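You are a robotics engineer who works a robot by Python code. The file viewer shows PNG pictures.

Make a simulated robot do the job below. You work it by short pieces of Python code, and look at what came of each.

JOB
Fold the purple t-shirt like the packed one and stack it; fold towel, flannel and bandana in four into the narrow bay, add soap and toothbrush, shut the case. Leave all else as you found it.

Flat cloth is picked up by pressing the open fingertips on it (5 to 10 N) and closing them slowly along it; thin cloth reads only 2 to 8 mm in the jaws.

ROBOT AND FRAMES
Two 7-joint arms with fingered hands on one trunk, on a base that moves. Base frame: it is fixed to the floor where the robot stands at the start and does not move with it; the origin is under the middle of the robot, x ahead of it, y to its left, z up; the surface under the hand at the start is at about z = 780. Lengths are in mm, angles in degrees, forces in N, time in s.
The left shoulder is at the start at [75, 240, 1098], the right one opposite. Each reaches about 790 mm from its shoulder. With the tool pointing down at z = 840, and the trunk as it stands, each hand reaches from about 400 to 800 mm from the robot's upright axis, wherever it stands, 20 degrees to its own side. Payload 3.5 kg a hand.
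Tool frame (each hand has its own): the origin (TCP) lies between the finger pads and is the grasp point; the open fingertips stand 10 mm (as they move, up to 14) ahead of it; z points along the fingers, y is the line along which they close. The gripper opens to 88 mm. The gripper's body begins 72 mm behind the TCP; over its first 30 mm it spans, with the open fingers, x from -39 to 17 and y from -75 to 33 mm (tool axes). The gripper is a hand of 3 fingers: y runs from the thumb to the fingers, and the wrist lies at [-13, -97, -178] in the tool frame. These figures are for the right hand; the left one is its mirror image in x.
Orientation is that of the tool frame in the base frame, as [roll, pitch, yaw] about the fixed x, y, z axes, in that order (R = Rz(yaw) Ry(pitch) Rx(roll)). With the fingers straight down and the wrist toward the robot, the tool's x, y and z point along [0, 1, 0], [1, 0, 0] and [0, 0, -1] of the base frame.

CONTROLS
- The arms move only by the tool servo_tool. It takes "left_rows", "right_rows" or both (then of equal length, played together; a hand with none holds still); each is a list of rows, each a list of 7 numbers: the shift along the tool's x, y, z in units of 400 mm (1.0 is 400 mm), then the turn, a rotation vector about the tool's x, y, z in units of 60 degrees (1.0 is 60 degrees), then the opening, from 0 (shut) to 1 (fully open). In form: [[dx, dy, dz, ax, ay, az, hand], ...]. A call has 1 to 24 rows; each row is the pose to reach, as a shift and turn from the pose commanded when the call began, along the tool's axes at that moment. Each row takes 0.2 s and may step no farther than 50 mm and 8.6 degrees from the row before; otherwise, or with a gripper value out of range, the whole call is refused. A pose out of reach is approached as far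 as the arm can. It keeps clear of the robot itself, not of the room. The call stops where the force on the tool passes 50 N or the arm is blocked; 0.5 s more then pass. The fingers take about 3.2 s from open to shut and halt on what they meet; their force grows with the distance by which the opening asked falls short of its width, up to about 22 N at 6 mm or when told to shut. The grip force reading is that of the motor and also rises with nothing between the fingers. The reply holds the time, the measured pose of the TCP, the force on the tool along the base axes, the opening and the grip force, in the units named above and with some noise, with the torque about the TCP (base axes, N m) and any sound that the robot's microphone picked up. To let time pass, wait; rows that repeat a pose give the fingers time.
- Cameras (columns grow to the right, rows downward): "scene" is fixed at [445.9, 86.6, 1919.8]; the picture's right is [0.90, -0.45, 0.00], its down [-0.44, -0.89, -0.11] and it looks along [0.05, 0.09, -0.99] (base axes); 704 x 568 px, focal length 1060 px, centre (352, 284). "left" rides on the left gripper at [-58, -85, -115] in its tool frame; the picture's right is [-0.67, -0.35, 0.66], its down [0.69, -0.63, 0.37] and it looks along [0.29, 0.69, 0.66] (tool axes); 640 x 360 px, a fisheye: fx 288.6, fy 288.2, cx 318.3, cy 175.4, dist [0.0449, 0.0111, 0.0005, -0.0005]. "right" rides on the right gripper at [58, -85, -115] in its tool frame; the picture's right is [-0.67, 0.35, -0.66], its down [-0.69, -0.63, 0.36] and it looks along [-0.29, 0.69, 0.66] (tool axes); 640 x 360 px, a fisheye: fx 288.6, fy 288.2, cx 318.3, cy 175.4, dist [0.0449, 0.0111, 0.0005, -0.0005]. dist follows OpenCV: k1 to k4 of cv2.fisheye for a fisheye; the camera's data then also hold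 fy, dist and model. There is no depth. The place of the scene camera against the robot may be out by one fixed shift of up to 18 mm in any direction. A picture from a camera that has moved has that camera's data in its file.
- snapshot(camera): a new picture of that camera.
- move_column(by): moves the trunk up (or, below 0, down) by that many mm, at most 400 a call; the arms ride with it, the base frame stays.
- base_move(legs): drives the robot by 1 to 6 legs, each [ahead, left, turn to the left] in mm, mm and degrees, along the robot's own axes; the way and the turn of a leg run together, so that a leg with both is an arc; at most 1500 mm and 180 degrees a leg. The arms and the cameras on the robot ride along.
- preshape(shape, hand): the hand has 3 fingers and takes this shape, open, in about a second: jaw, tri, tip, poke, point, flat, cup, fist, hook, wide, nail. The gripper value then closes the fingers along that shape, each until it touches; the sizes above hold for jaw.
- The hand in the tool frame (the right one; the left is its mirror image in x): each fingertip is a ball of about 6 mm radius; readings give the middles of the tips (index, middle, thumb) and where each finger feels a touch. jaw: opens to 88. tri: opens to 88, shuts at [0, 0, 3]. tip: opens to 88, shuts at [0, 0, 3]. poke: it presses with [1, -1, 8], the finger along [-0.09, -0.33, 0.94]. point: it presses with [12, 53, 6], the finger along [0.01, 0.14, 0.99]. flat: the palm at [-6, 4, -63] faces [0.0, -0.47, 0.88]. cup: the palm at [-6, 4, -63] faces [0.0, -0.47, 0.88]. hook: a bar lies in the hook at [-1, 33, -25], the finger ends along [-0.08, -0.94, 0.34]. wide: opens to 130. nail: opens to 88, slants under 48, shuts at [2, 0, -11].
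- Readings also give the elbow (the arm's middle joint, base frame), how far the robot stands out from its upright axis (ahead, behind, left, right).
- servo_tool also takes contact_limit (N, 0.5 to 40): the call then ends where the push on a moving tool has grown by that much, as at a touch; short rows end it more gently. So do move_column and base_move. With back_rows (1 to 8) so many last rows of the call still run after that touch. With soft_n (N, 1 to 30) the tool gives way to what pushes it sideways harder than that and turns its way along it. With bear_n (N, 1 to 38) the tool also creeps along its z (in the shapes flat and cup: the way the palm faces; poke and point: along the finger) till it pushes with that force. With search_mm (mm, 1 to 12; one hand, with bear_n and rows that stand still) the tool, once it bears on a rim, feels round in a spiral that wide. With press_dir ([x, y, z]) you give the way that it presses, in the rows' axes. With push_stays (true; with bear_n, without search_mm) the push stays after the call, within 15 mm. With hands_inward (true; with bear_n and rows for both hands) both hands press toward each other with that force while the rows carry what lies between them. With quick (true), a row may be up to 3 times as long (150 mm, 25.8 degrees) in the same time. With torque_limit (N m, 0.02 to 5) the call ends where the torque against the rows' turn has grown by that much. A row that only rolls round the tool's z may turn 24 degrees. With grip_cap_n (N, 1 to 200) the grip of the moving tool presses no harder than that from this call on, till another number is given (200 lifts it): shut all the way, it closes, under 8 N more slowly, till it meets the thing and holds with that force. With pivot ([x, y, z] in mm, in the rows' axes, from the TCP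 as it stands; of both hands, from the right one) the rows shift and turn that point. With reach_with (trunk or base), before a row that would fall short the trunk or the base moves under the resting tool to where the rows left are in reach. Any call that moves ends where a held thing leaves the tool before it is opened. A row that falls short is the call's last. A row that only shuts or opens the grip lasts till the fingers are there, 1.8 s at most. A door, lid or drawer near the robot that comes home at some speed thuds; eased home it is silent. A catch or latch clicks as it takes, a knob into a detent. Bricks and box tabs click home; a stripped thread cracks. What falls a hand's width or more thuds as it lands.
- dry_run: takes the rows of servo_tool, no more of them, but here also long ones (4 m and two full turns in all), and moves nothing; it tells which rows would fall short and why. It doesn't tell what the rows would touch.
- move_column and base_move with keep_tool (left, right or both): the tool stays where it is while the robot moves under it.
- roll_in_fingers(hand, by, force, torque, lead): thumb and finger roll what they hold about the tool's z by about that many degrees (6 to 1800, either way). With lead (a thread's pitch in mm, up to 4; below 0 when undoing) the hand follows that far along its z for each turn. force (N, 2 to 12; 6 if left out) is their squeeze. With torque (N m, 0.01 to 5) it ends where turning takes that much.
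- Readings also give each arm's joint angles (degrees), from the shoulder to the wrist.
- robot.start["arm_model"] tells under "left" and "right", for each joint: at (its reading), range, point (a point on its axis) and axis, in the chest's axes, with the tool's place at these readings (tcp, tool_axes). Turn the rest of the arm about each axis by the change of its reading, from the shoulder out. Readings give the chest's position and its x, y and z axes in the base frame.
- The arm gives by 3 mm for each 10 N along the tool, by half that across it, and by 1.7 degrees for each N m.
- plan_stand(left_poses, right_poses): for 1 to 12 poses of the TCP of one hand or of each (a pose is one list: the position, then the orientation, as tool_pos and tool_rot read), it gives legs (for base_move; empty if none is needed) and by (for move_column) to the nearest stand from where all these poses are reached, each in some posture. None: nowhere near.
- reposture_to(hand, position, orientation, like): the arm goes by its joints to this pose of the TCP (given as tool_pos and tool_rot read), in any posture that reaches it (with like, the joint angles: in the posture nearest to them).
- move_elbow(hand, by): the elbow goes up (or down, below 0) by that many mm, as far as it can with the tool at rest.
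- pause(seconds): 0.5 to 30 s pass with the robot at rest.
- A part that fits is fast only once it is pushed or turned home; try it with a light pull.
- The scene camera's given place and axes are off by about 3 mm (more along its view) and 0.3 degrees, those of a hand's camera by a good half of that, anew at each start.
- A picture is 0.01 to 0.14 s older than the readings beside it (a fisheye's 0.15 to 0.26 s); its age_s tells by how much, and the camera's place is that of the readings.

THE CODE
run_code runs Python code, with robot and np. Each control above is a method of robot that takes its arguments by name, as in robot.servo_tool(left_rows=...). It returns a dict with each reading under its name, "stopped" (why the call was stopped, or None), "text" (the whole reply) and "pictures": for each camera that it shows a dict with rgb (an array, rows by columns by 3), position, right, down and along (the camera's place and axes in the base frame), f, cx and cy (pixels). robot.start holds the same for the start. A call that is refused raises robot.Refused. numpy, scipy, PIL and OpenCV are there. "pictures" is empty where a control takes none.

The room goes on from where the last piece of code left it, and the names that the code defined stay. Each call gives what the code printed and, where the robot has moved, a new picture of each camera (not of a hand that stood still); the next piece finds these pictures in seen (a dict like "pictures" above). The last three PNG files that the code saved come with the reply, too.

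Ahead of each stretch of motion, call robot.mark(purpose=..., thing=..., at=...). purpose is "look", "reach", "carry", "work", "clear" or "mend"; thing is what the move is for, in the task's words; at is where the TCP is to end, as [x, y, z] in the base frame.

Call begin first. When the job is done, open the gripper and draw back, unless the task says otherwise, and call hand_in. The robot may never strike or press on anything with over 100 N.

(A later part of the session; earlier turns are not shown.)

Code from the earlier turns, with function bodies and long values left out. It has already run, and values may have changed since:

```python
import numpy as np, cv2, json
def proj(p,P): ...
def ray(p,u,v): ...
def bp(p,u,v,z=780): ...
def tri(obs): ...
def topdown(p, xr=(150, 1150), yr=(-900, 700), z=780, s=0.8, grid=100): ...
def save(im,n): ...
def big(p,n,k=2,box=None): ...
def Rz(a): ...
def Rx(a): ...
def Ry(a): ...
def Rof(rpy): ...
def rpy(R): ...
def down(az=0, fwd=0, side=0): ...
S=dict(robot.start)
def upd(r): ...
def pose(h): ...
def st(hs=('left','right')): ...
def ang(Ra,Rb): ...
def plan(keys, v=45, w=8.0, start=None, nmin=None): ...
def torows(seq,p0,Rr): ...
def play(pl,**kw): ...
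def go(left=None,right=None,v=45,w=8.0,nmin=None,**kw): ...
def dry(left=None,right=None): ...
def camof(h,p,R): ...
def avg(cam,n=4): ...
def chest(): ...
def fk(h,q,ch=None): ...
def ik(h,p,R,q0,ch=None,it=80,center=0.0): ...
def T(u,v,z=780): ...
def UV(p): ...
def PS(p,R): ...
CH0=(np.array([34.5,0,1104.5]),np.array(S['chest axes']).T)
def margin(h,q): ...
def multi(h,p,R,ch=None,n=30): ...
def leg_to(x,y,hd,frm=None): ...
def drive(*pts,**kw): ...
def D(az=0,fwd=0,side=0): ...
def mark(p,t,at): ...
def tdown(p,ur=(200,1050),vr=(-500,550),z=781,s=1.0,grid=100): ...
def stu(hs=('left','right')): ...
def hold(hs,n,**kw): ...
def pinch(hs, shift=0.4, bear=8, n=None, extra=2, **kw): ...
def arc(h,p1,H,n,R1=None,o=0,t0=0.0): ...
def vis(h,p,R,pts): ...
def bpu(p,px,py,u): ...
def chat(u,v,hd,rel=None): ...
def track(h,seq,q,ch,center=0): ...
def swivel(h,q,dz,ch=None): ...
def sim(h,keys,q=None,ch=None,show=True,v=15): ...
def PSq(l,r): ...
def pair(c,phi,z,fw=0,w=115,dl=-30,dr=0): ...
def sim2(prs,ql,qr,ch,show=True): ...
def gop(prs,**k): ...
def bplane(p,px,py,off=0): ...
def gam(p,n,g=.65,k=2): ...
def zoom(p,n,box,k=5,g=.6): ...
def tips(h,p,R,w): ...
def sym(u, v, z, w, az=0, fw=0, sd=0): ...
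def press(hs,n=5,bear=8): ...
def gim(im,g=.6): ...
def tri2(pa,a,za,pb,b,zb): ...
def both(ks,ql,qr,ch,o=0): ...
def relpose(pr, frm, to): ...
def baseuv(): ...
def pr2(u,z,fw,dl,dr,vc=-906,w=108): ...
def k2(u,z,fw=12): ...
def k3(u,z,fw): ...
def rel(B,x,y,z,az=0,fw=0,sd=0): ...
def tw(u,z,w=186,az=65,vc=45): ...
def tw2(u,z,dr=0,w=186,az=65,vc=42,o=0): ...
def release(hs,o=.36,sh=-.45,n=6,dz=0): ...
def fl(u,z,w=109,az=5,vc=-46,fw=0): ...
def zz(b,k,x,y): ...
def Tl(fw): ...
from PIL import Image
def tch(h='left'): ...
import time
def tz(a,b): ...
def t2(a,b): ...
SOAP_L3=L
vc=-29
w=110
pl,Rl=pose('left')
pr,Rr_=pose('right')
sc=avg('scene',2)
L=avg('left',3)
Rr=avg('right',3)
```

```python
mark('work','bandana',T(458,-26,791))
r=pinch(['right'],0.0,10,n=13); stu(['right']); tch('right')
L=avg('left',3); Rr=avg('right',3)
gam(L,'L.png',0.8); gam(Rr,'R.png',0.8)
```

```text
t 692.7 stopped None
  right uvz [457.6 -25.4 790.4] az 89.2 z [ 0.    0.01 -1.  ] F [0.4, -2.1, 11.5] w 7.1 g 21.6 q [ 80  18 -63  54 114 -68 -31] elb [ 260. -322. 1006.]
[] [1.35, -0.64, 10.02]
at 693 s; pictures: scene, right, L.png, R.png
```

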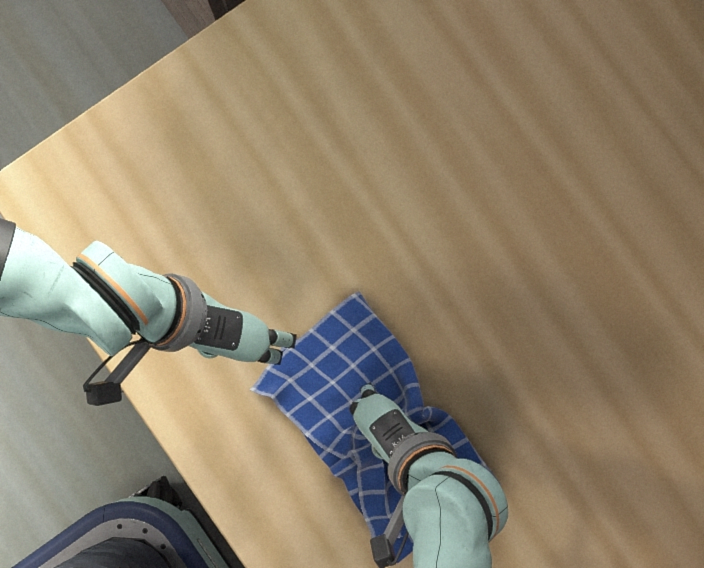

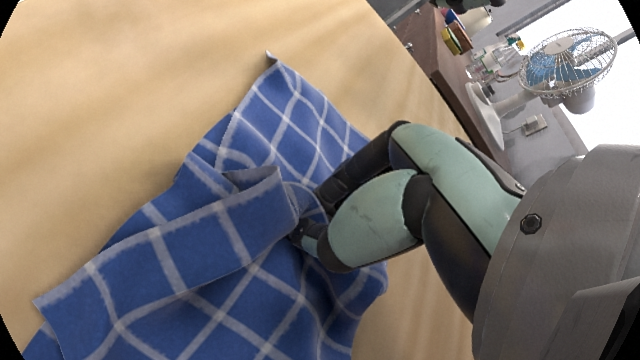

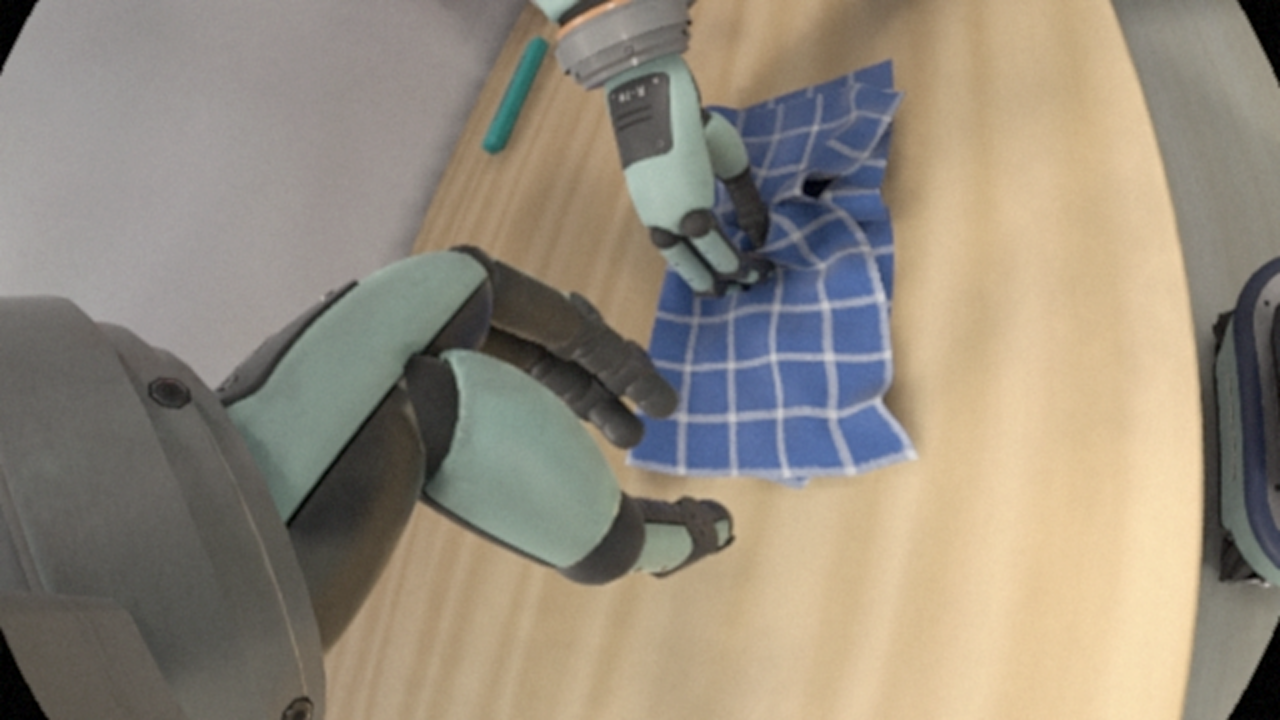

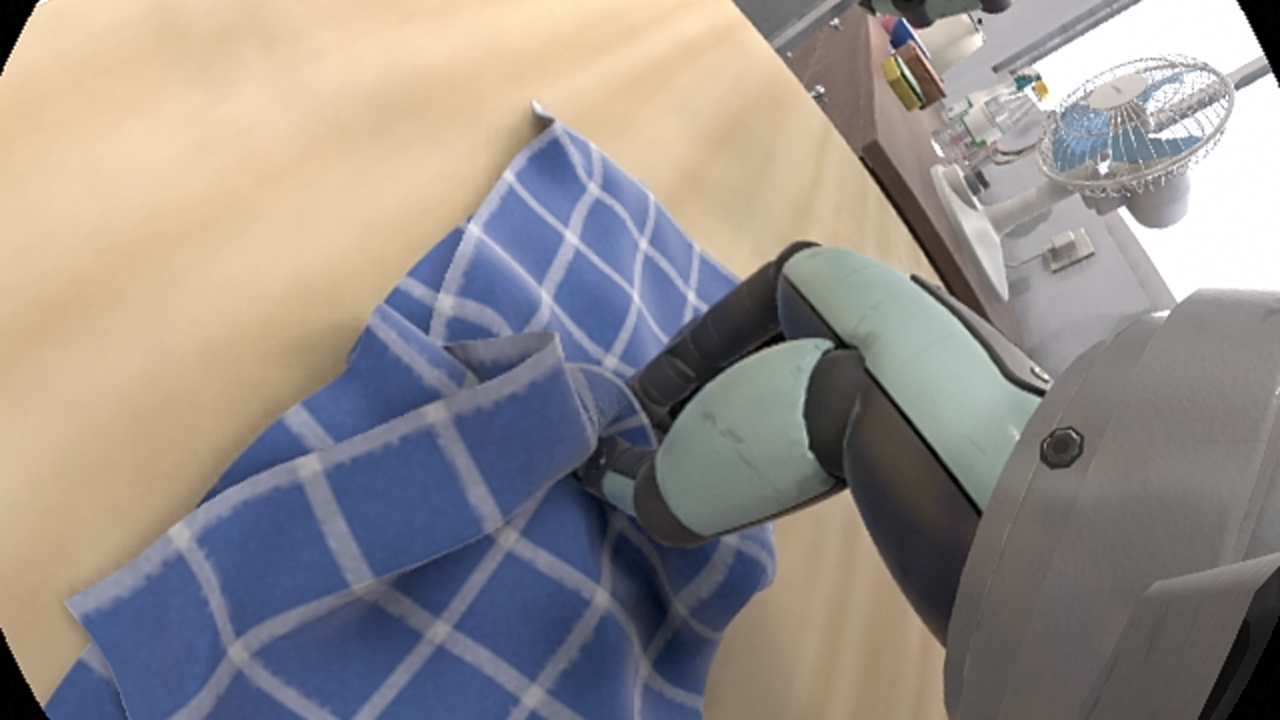

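```python
mark('work','bandana',T(458,-26,870))
p,Rr_=pose('right')
r=go(right=[(p+[0,0,20],Rr_,0),(T(458,-26,870),D(89),0)],v=14); stu(['right'])
L=avg('left',3); Rr=avg('right',3)
gam(L,'L.png',0.8); gam(Rr,'R.png',0.8)
```

```text
t 695.0 stopped None
  right uvz [458.4 -26.7 866.2] az 88.6 z [-0. -0. -1.] F [0.9, -0.1, 0.8] w 5.4 g 21.8 q [ 86  23 -61  62 117 -74 -20] elb [ 272. -337. 1045.]
at 695 s; pictures: scene, right, L.png, R.png
```

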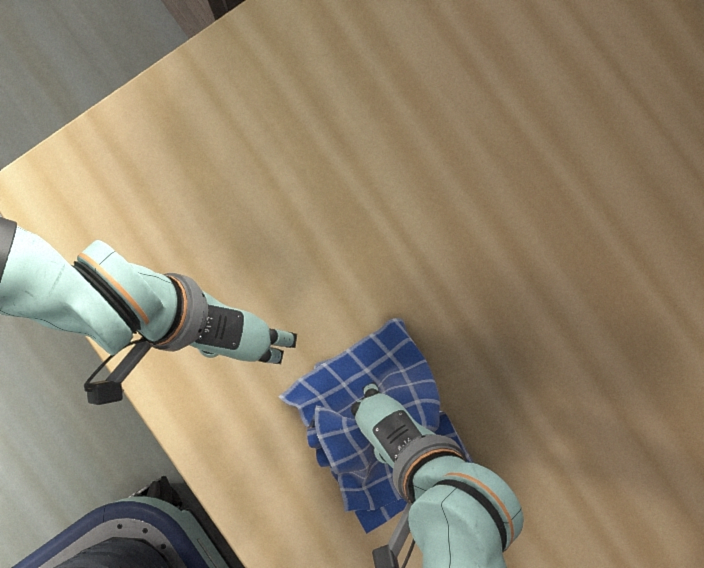

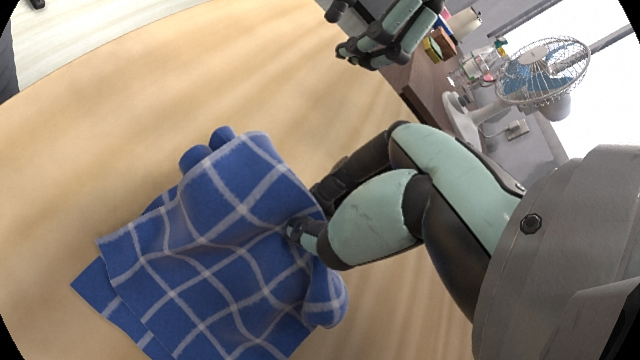

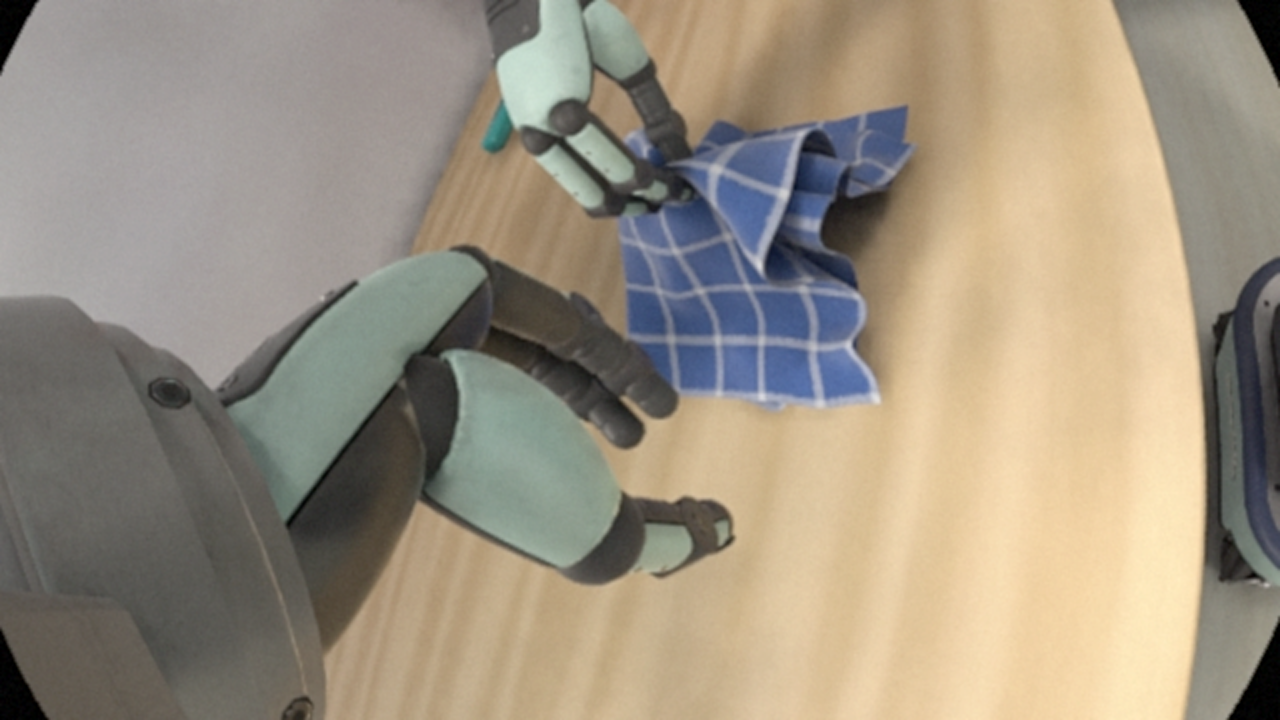

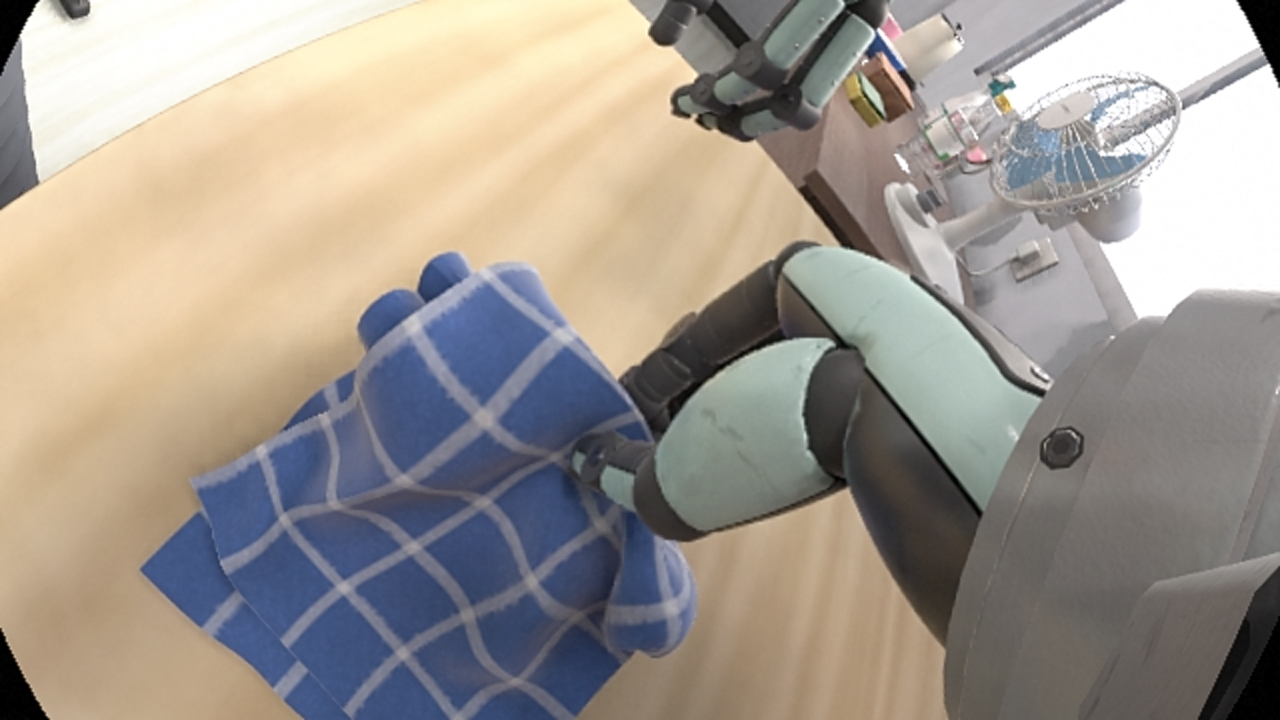

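```python
L=avg('left',5); Rr=avg('right',3); sc=avg('scene',3)
zoom(L,'L.png',(295,35,475,215),6,0.6); zoom(Rr,'R.png',(60,110,360,360),4,0.6); zoom(sc,'S.png',(260,300,480,540),4,0.6)
print(S['right_fingertips'])
```

```text
[[3.3, 8.8, 3.6], [-10.5, 5.8, 2.4], [2.2, -2.3, -0.3]]
at 695 s; pictures: L.png, R.png, S.png
```

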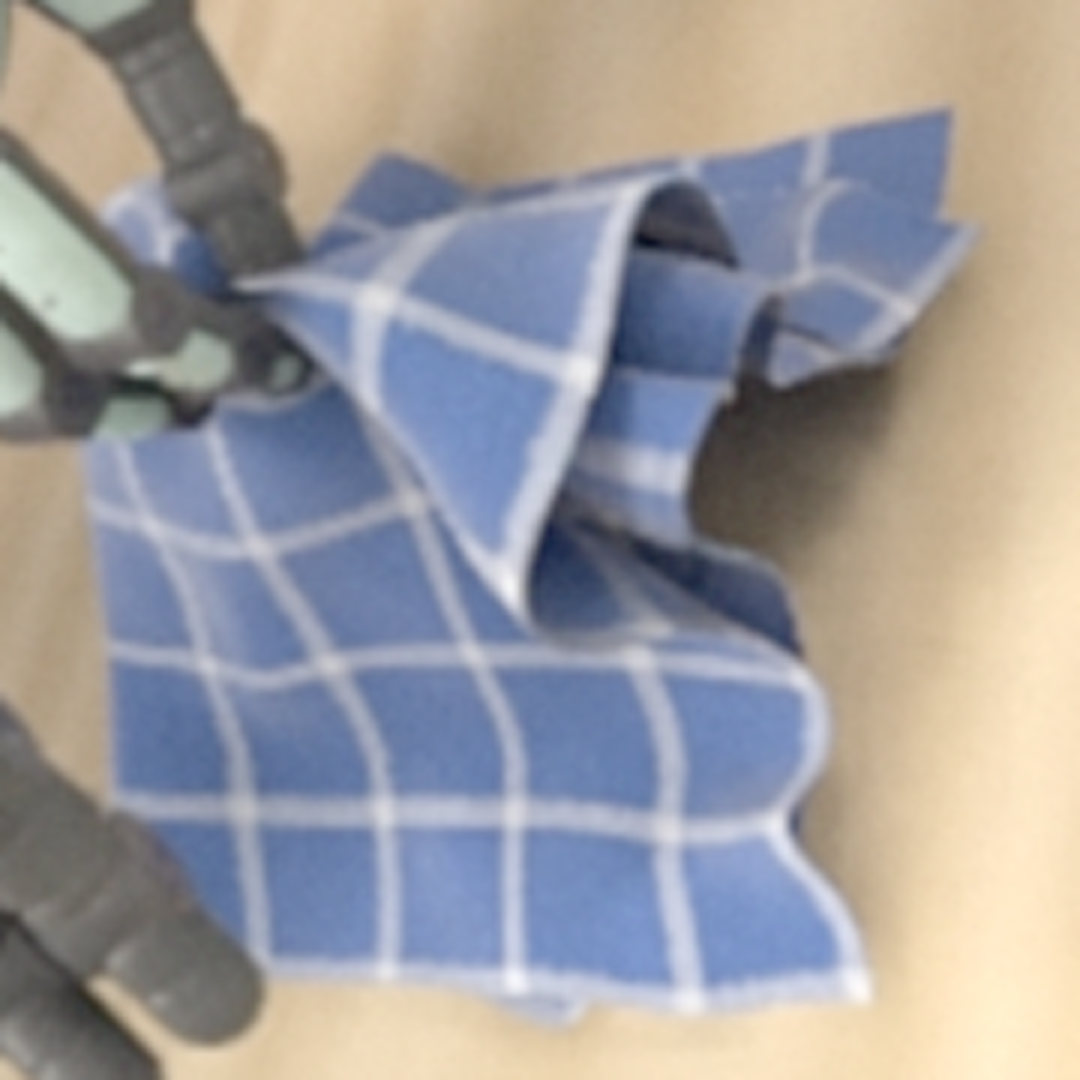

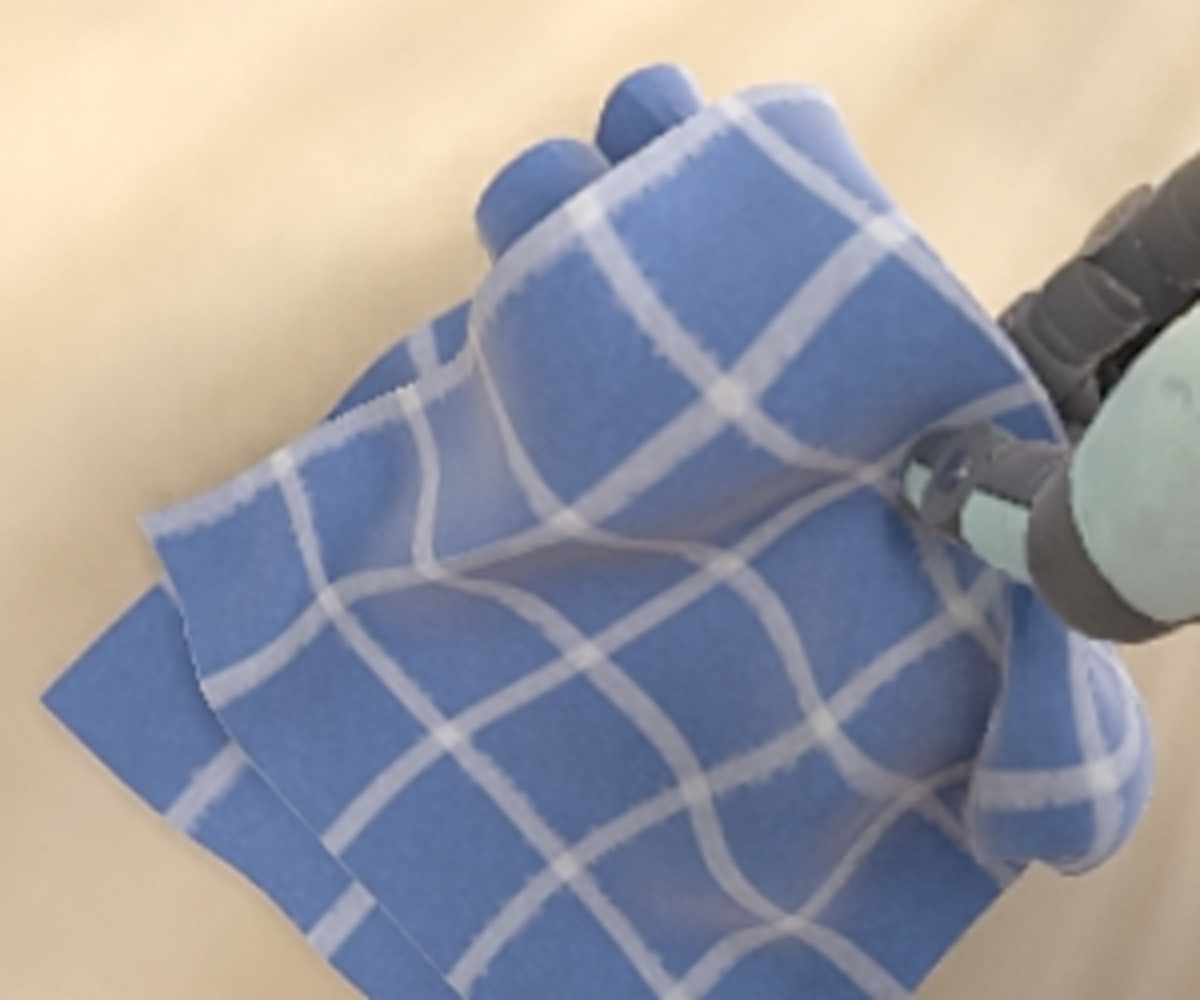

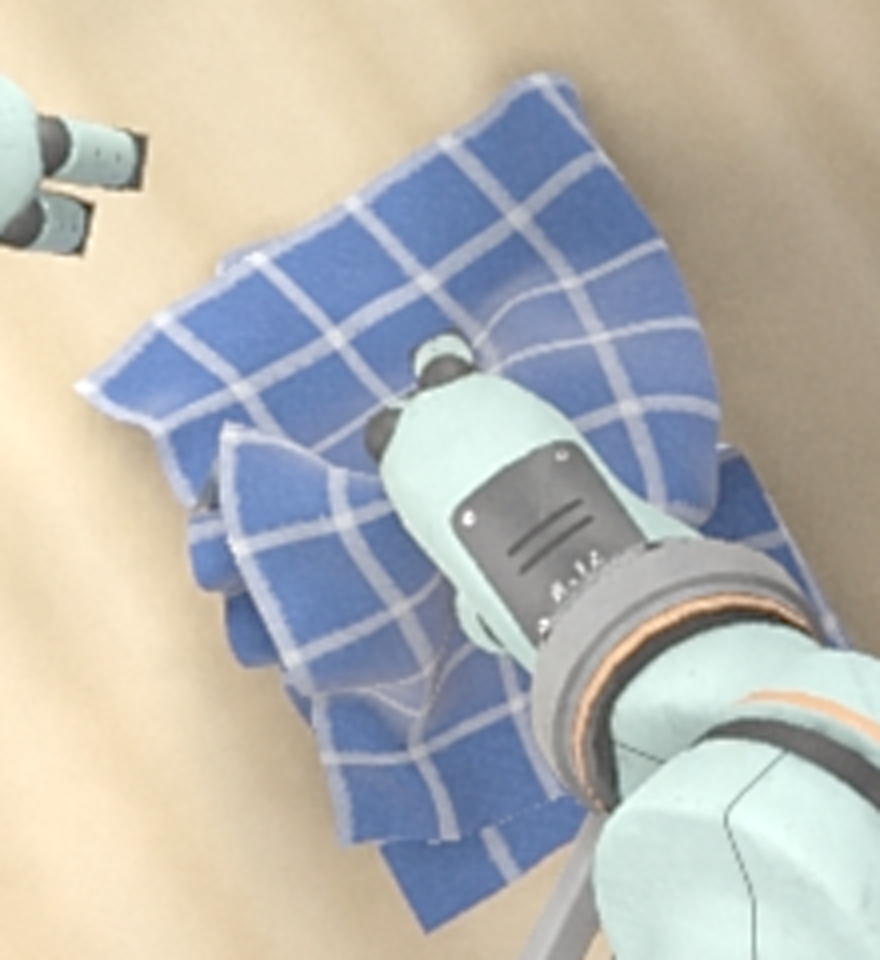

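```python
def t3(a,c): 
    x=tri([(L,295+a[0]/6,35+a[1]/6),(sc,260+c[0]/4,300+c[1]/4)]); return UV(x[0]).round(1),x[1]
print('upper',t3((580,372),(240,548)),t3((515,590),(228,432)))
print('lower',t3((690,472),(190,530)))
r=go(right=[(T(458,-26,898),D(89),0)],v=14); stu(['right'])
L=avg('left',5); Rr=avg('right',3); sc=avg('scene',3)
zoom(L,'L.png',(295,35,475,215),6,0.6); zoom(Rr,'R.png',(60,110,360,360),4,0.6); zoom(sc,'S.png',(260,300,480,540),4,0.6)
```

```text
upper (array([4.041e+02, 1.000e-01, 8.592e+02]), array([1.2, 1.2])) (array([417.6,  24.7, 847.5]), array([1.8, 1.8]))
lower (array([394.9,  10.1, 845.9]), array([2.5, 2.5]))
t 696.8 stopped None
  right uvz [458.3 -27.  898.6] az 89.1 z [-0.    0.01 -1.  ] F [1.3, -0.1, 0.5] w 5.4 g 21.8 q [ 88  24 -60  63 119 -77 -18] elb [ 275. -341. 1061.]
at 697 s; pictures: scene, right, L.png, R.png, S.png
```

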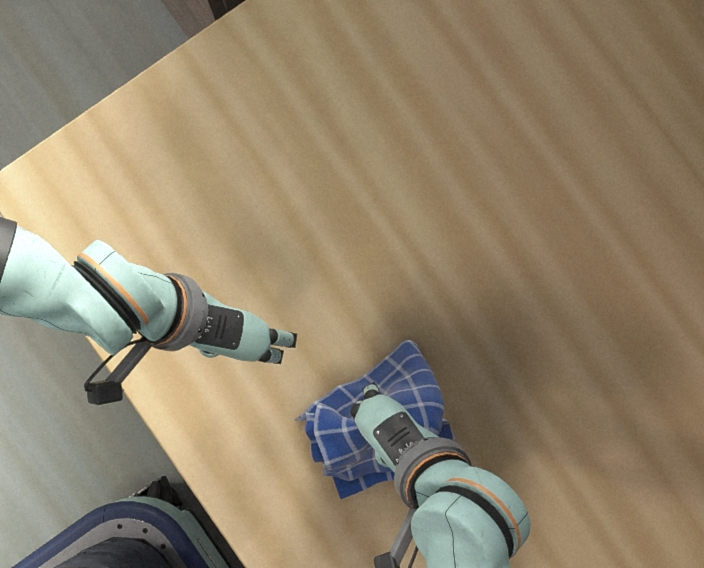

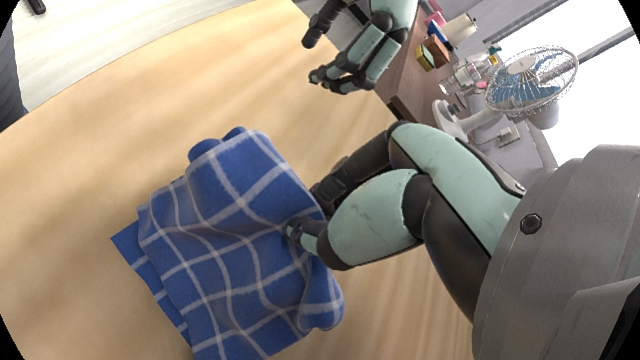

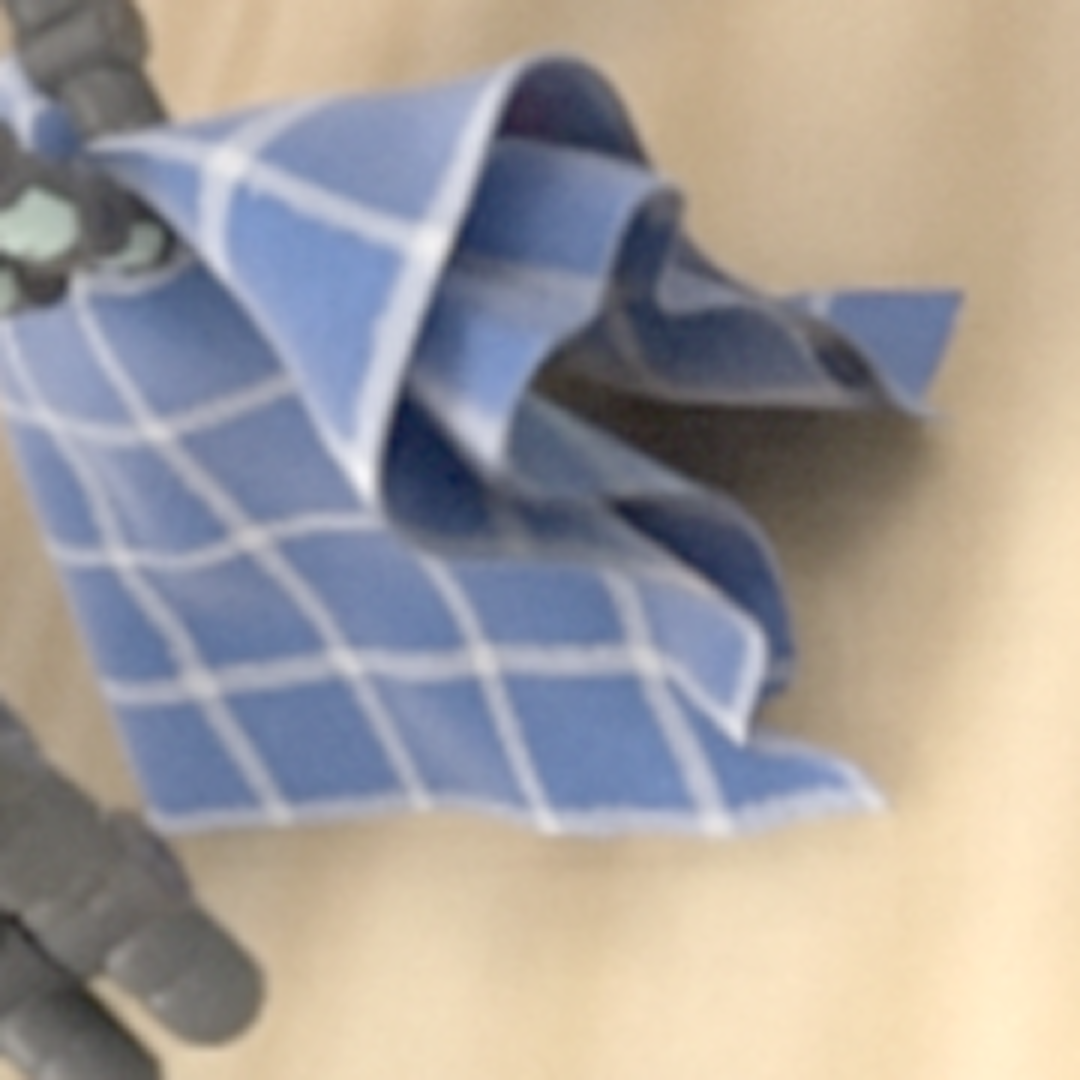

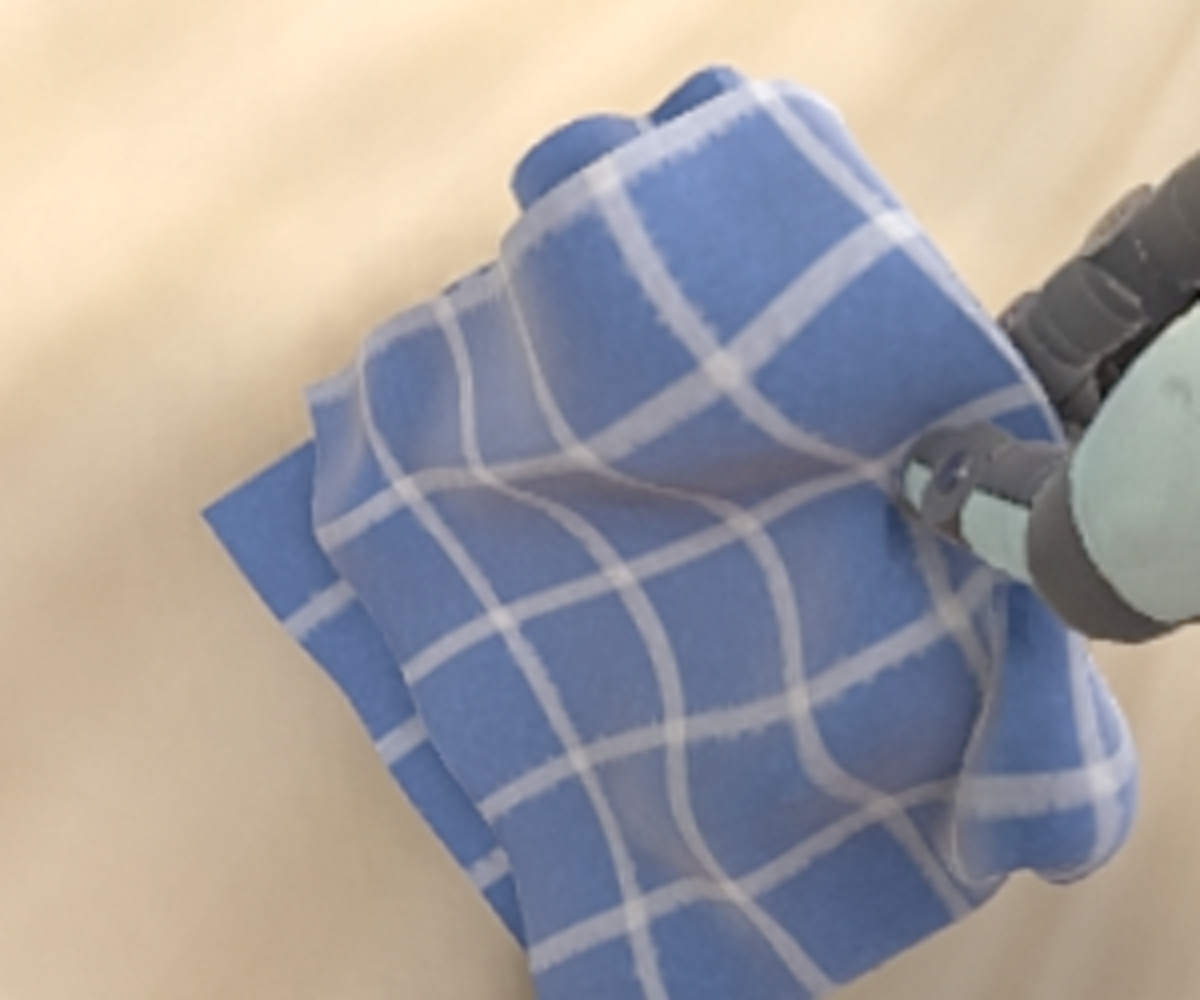

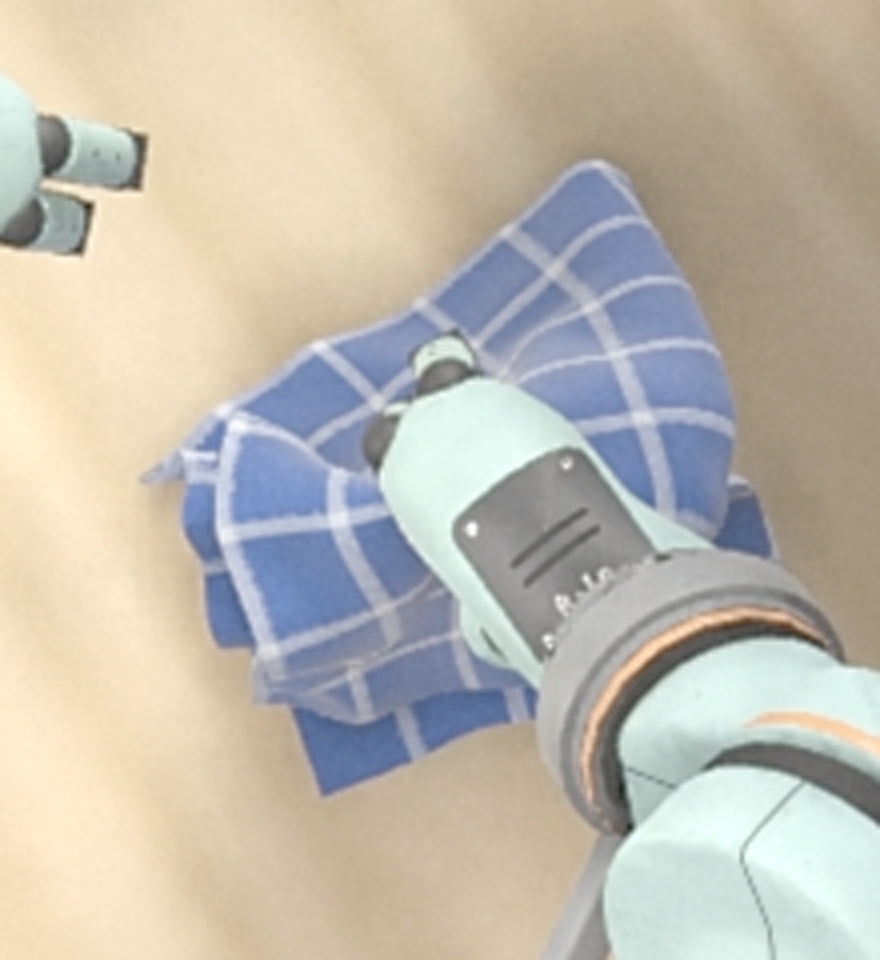

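```python
B=baseuv(); print(B)
kr=[(T(455,-40,985),D(85),0),rel(B,540,-200,1078,0,-8)+(0,)]
kl=[(T(400,110,960),D(-45),.33),rel(B,520,100,1025,-48,0)+(.5,)]
qr=sim('right',kr); ql=sim('left',kl)
ch=chat(25,-415,0,CH0)
q=sim('right',[(T(565,-615,1078),D(0,-8),0),(T(560,-615,975),D(0,-4),0),(T(650,-615,900),D(0,0),0),(T(728,-615,836),D(0,0),0),(T(740,-615,900),D(0,0),0)],q=qr,ch=ch)
```

```text
(np.float64(-113.0), np.float64(-92.0), -0.29999999999999893)
  right [455. -40. 985.] q [ 96.  30. -59.  67. 125. -82.  -7.] err 0 elb [ 279. -355. 1109.] minz 1068 wr [ 459. -138. 1163.]
  right [ 426. -295. 1078.] q [114.  73. -79. 104. 117. -95.  86.] err 0 elb [ 175. -528. 1230.] minz 1114 wr [ 354. -307. 1268.]
  left [400. 110. 960.] q [109.  84. -99. 115. 111. -44.  18.] err 0 elb [ 137.  378. 1207.] minz 1193 wr [ 340.  188. 1138.]
  left [ 408.    5. 1025.] q [120.  70. -96. 109. 116. -51.  30.] err 0 elb [ 187.  318. 1242.] minz 1211 wr [ 352.   86. 1203.]
  right [ 565. -615. 1078.] q [114.  74. -79. 105. 117. -95.  86.] err 0 elb [ 315. -850. 1232.] minz 1232 wr [ 494. -628. 1268.]
  right [ 560. -615.  975.] q [101.  75. -82. 116.  95. -82.  93.] err 0 elb [ 318. -866. 1188.] minz 1188 wr [ 476. -628. 1159.]
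  right [ 650. -615.  900.] q [ 92.  62. -83.  96.  79. -69.  84.] err 0 elb [ 359. -832. 1134.] minz 1134 wr [ 553. -628. 1078.]
  right [ 728. -615.  836.] q [ 87.  47. -82.  66.  78. -57.  67.] err 0 elb [ 394. -773. 1084.] minz 1084 wr [ 631. -628. 1014.]
  right [ 740. -615.  900.] q [ 92.  48. -80.  65.  86. -63.  63.] err 0 elb [ 396. -770. 1115.] minz 1091 wr [ 643. -628. 1078.]
at 697 s; pictures: none, as the robot has not moved
```

```python
mark('carry','bandana',T(565,-615,1078))
r=go(right=kr,left=kl,v=28,w=7); stu()
r=drive((25,-415,0)); stu()
time.sleep(1)
L=avg('left',4); Rr=avg('right',3)
gam(L,'L.png',0.75); gam(Rr,'R.png',0.75)
```

```text
t 701.7 stopped None
  left uvz [ 408.2    3.7 1025.1] az -48.2 z [-0.  0. -1.] F [-2.0, -1.7, 2.6] w 42.2 g 0.0 q [121  70 -98 110 116 -50  30] elb [ 183.  316. 1248.]
  right uvz [ 425.9 -293.3 1078.1] az -0.3 z [-0.14 -0.03 -0.99] F [1.4, -1.0, 0.4] w 0.7 g 22.4 q [115  74 -80 105 117 -95  87] elb [ 173. -528. 1234.]
base uv [  24.2 -420. ] -0.4 None
t 704.5 stopped None
  left uvz [ 551.  -323.4 1024.7] az -48.5 z [-0.  0. -1.] F [-1.7, -1.1, 3.3] w 42.2 g 0.0 q [121  70 -98 110 116 -50  30] elb [ 328.   -9. 1248.]
  right uvz [ 567.7 -620.6 1077.2] az -0.5 z [-0.14 -0.02 -0.99] F [-0.3, 0.0, -1.1] w 0.7 g 21.5 q [115  74 -80 105 117 -95  87] elb [ 312. -853. 1233.]
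at 706 s; pictures: scene, right, left, L.png, R.png
```

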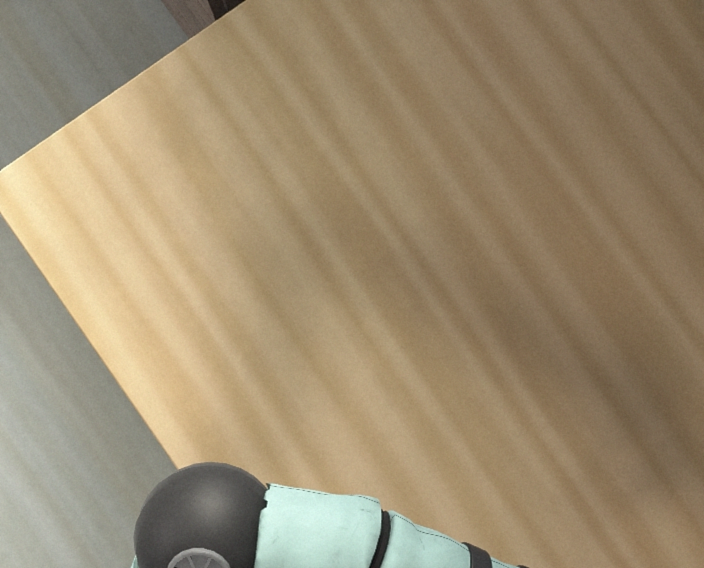

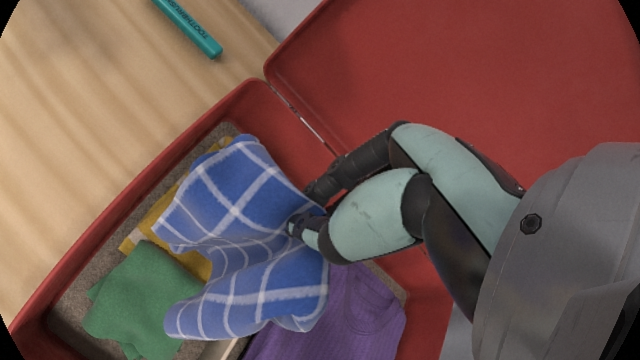

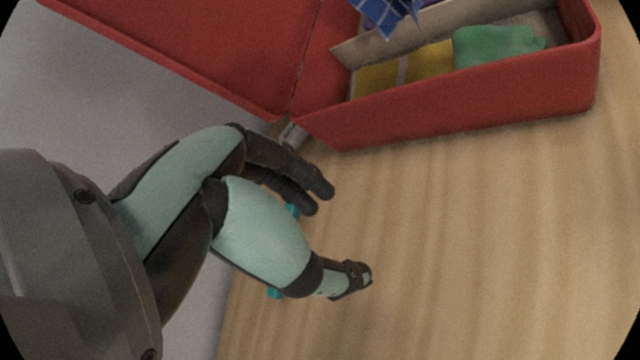

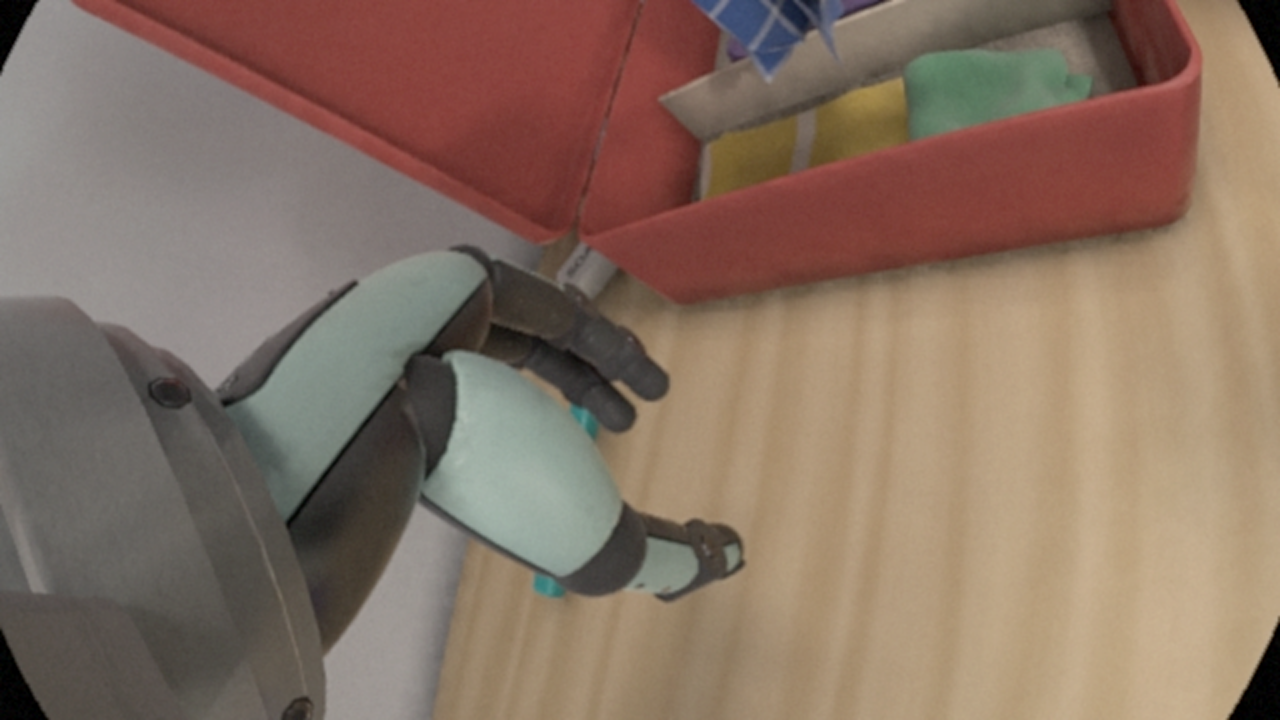

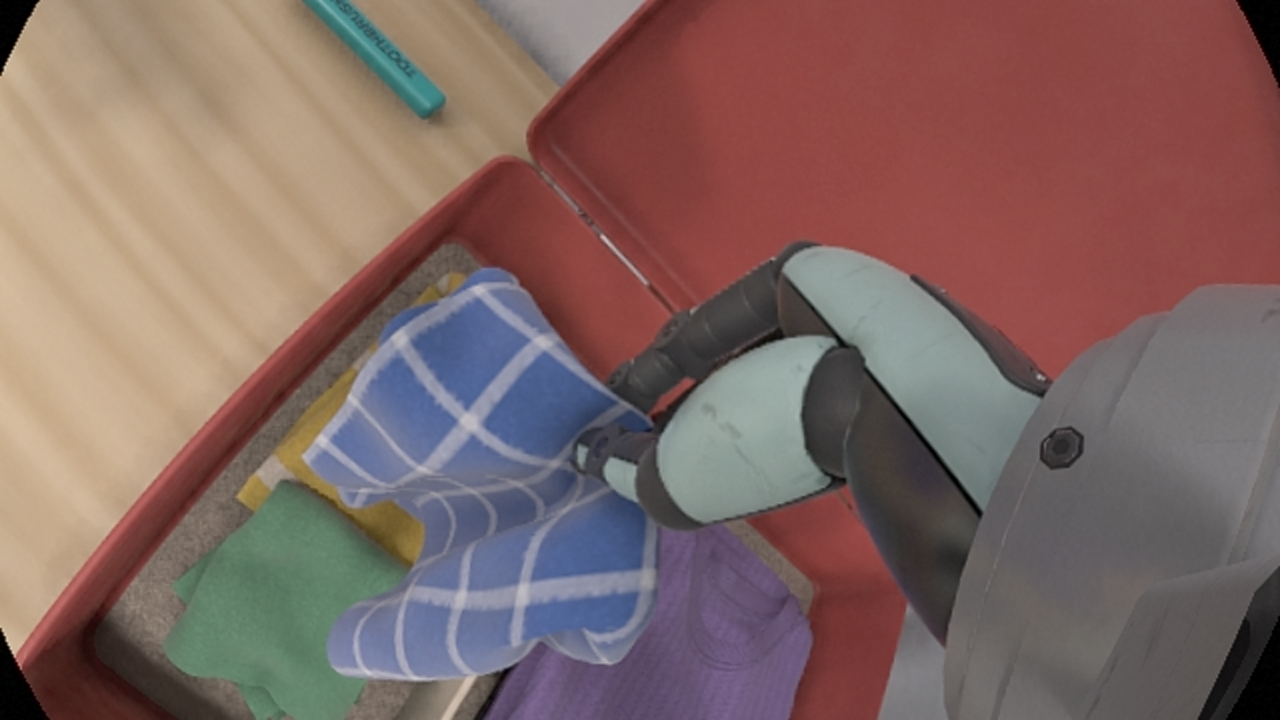

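```python
SOAP_L4=L; SOAP_R4=Rr
def ray_v(p,px,py,v):
    a=UV(bp(p,px,py,780)); c=UV(np.array(p['position'])); t=(v-c[1])/(a[1]-c[1]); return (c+t*(a-c)).round()
for px in [(768,78),(835,60),(697,0)]:
    print(px,[ray_v(L,px[0]/2,px[1]/2,v) for v in (-550,-600,-650,-690)])
print(S['right_fingertips'])
zoom(L,'L.png',(330,0,450,60),9,0.6)
zoom(SOAP_L3,'a.png',(240,0,340,130),8,0.7); zoom(L,'b.png',(250,100,350,180),9,0.6)
```

```text
(768, 78) [array([ 583., -550.,  951.]), array([ 609., -600.,  914.]), array([ 635., -650.,  877.]), array([ 656., -690.,  847.])]
(835, 60) [array([ 543., -550.,  946.]), array([ 562., -600.,  908.]), array([ 580., -650.,  870.]), array([ 594., -690.,  839.])]
(697, 0) [array([ 585., -550., 1014.]), array([ 612., -600.,  990.]), array([ 638., -650.,  965.]), array([ 659., -690.,  945.])]
[[5.0, 9.6, 4.0], [-10.1, 0.3, 0.1], [2.3, 0.2, 0.4]]
at 706 s; pictures: L.png, a.png, b.png
```

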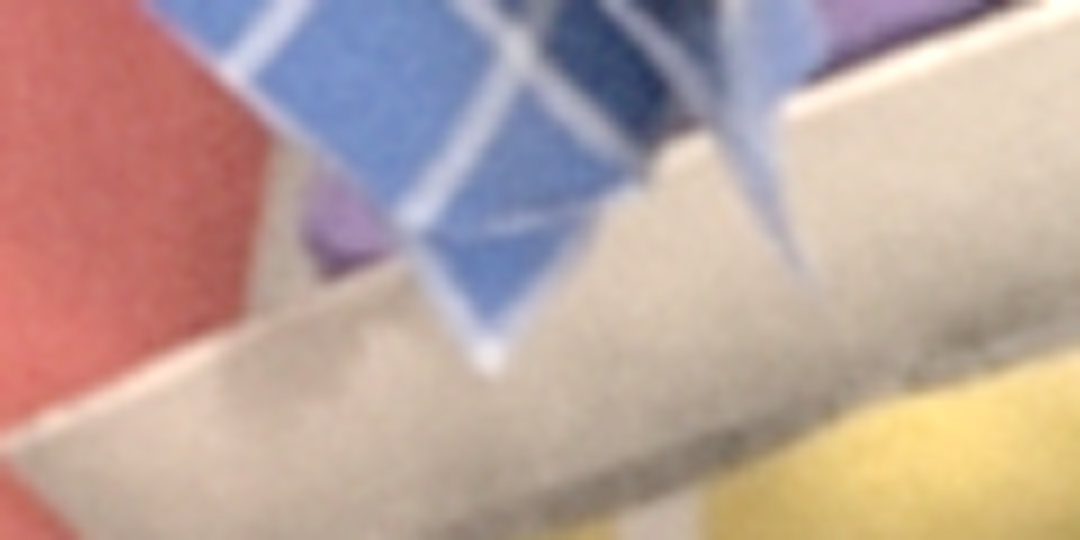

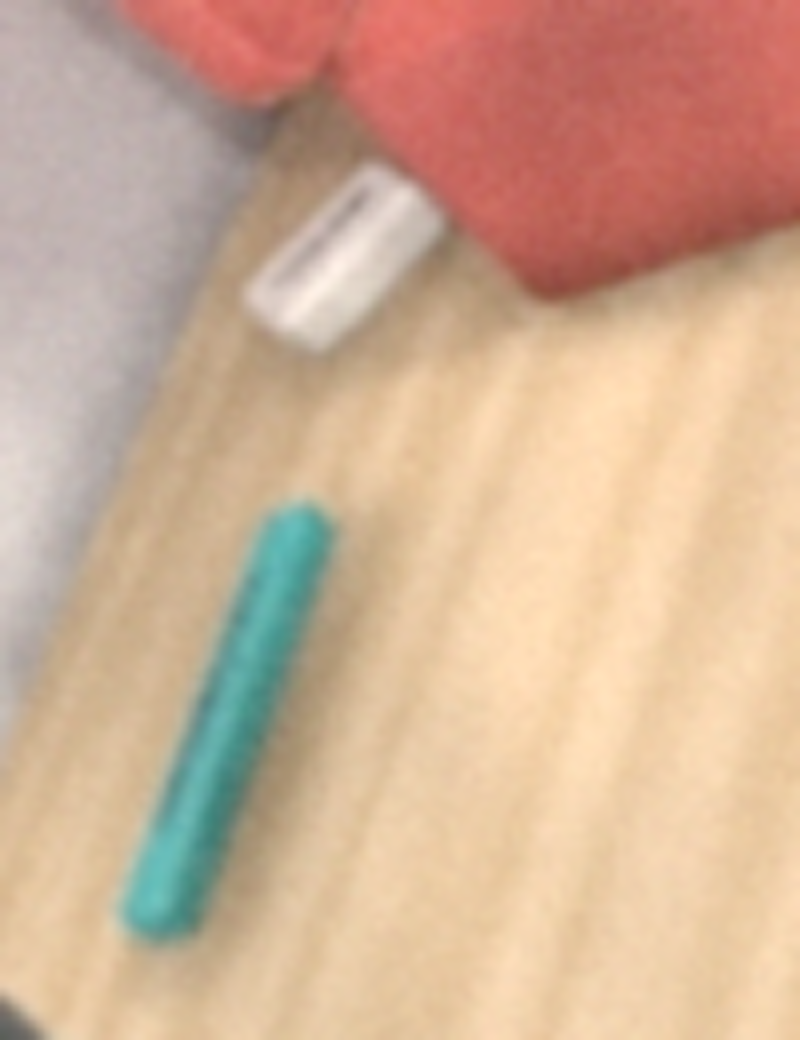

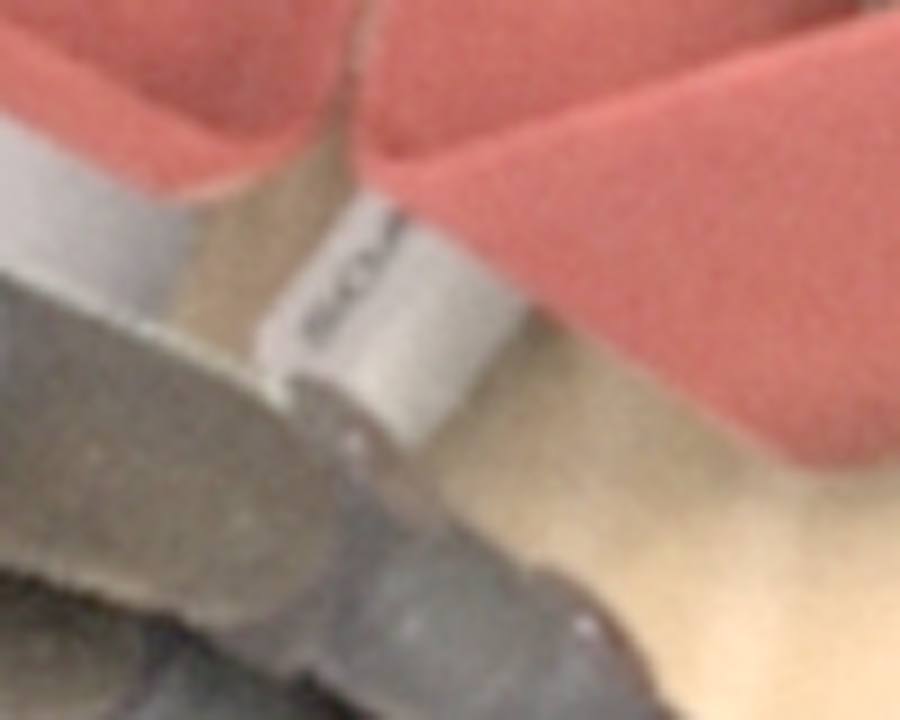

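```python
mark('carry','bandana',T(580,-615,990))
r=go(right=[(T(580,-616,992),D(0,-4),0)],v=20); stu(['right'])
time.sleep(0.7)
L=avg('left',4); Rr=avg('right',3)
zoom(L,'L.png',(300,0,520,130),6,0.6); gam(Rr,'R.png',0.75)
```

```text
t 707.9 stopped None
  right uvz [ 579.7 -615.4  992.9] az -0.0 z [-0.07 -0.01 -1.  ] F [0.9, -0.2, 1.3] w 0.7 g 22.4 q [104  72 -81 111  98 -84  90] elb [ 323. -861. 1194.]
at 708 s; pictures: scene, right, L.png, R.png
```

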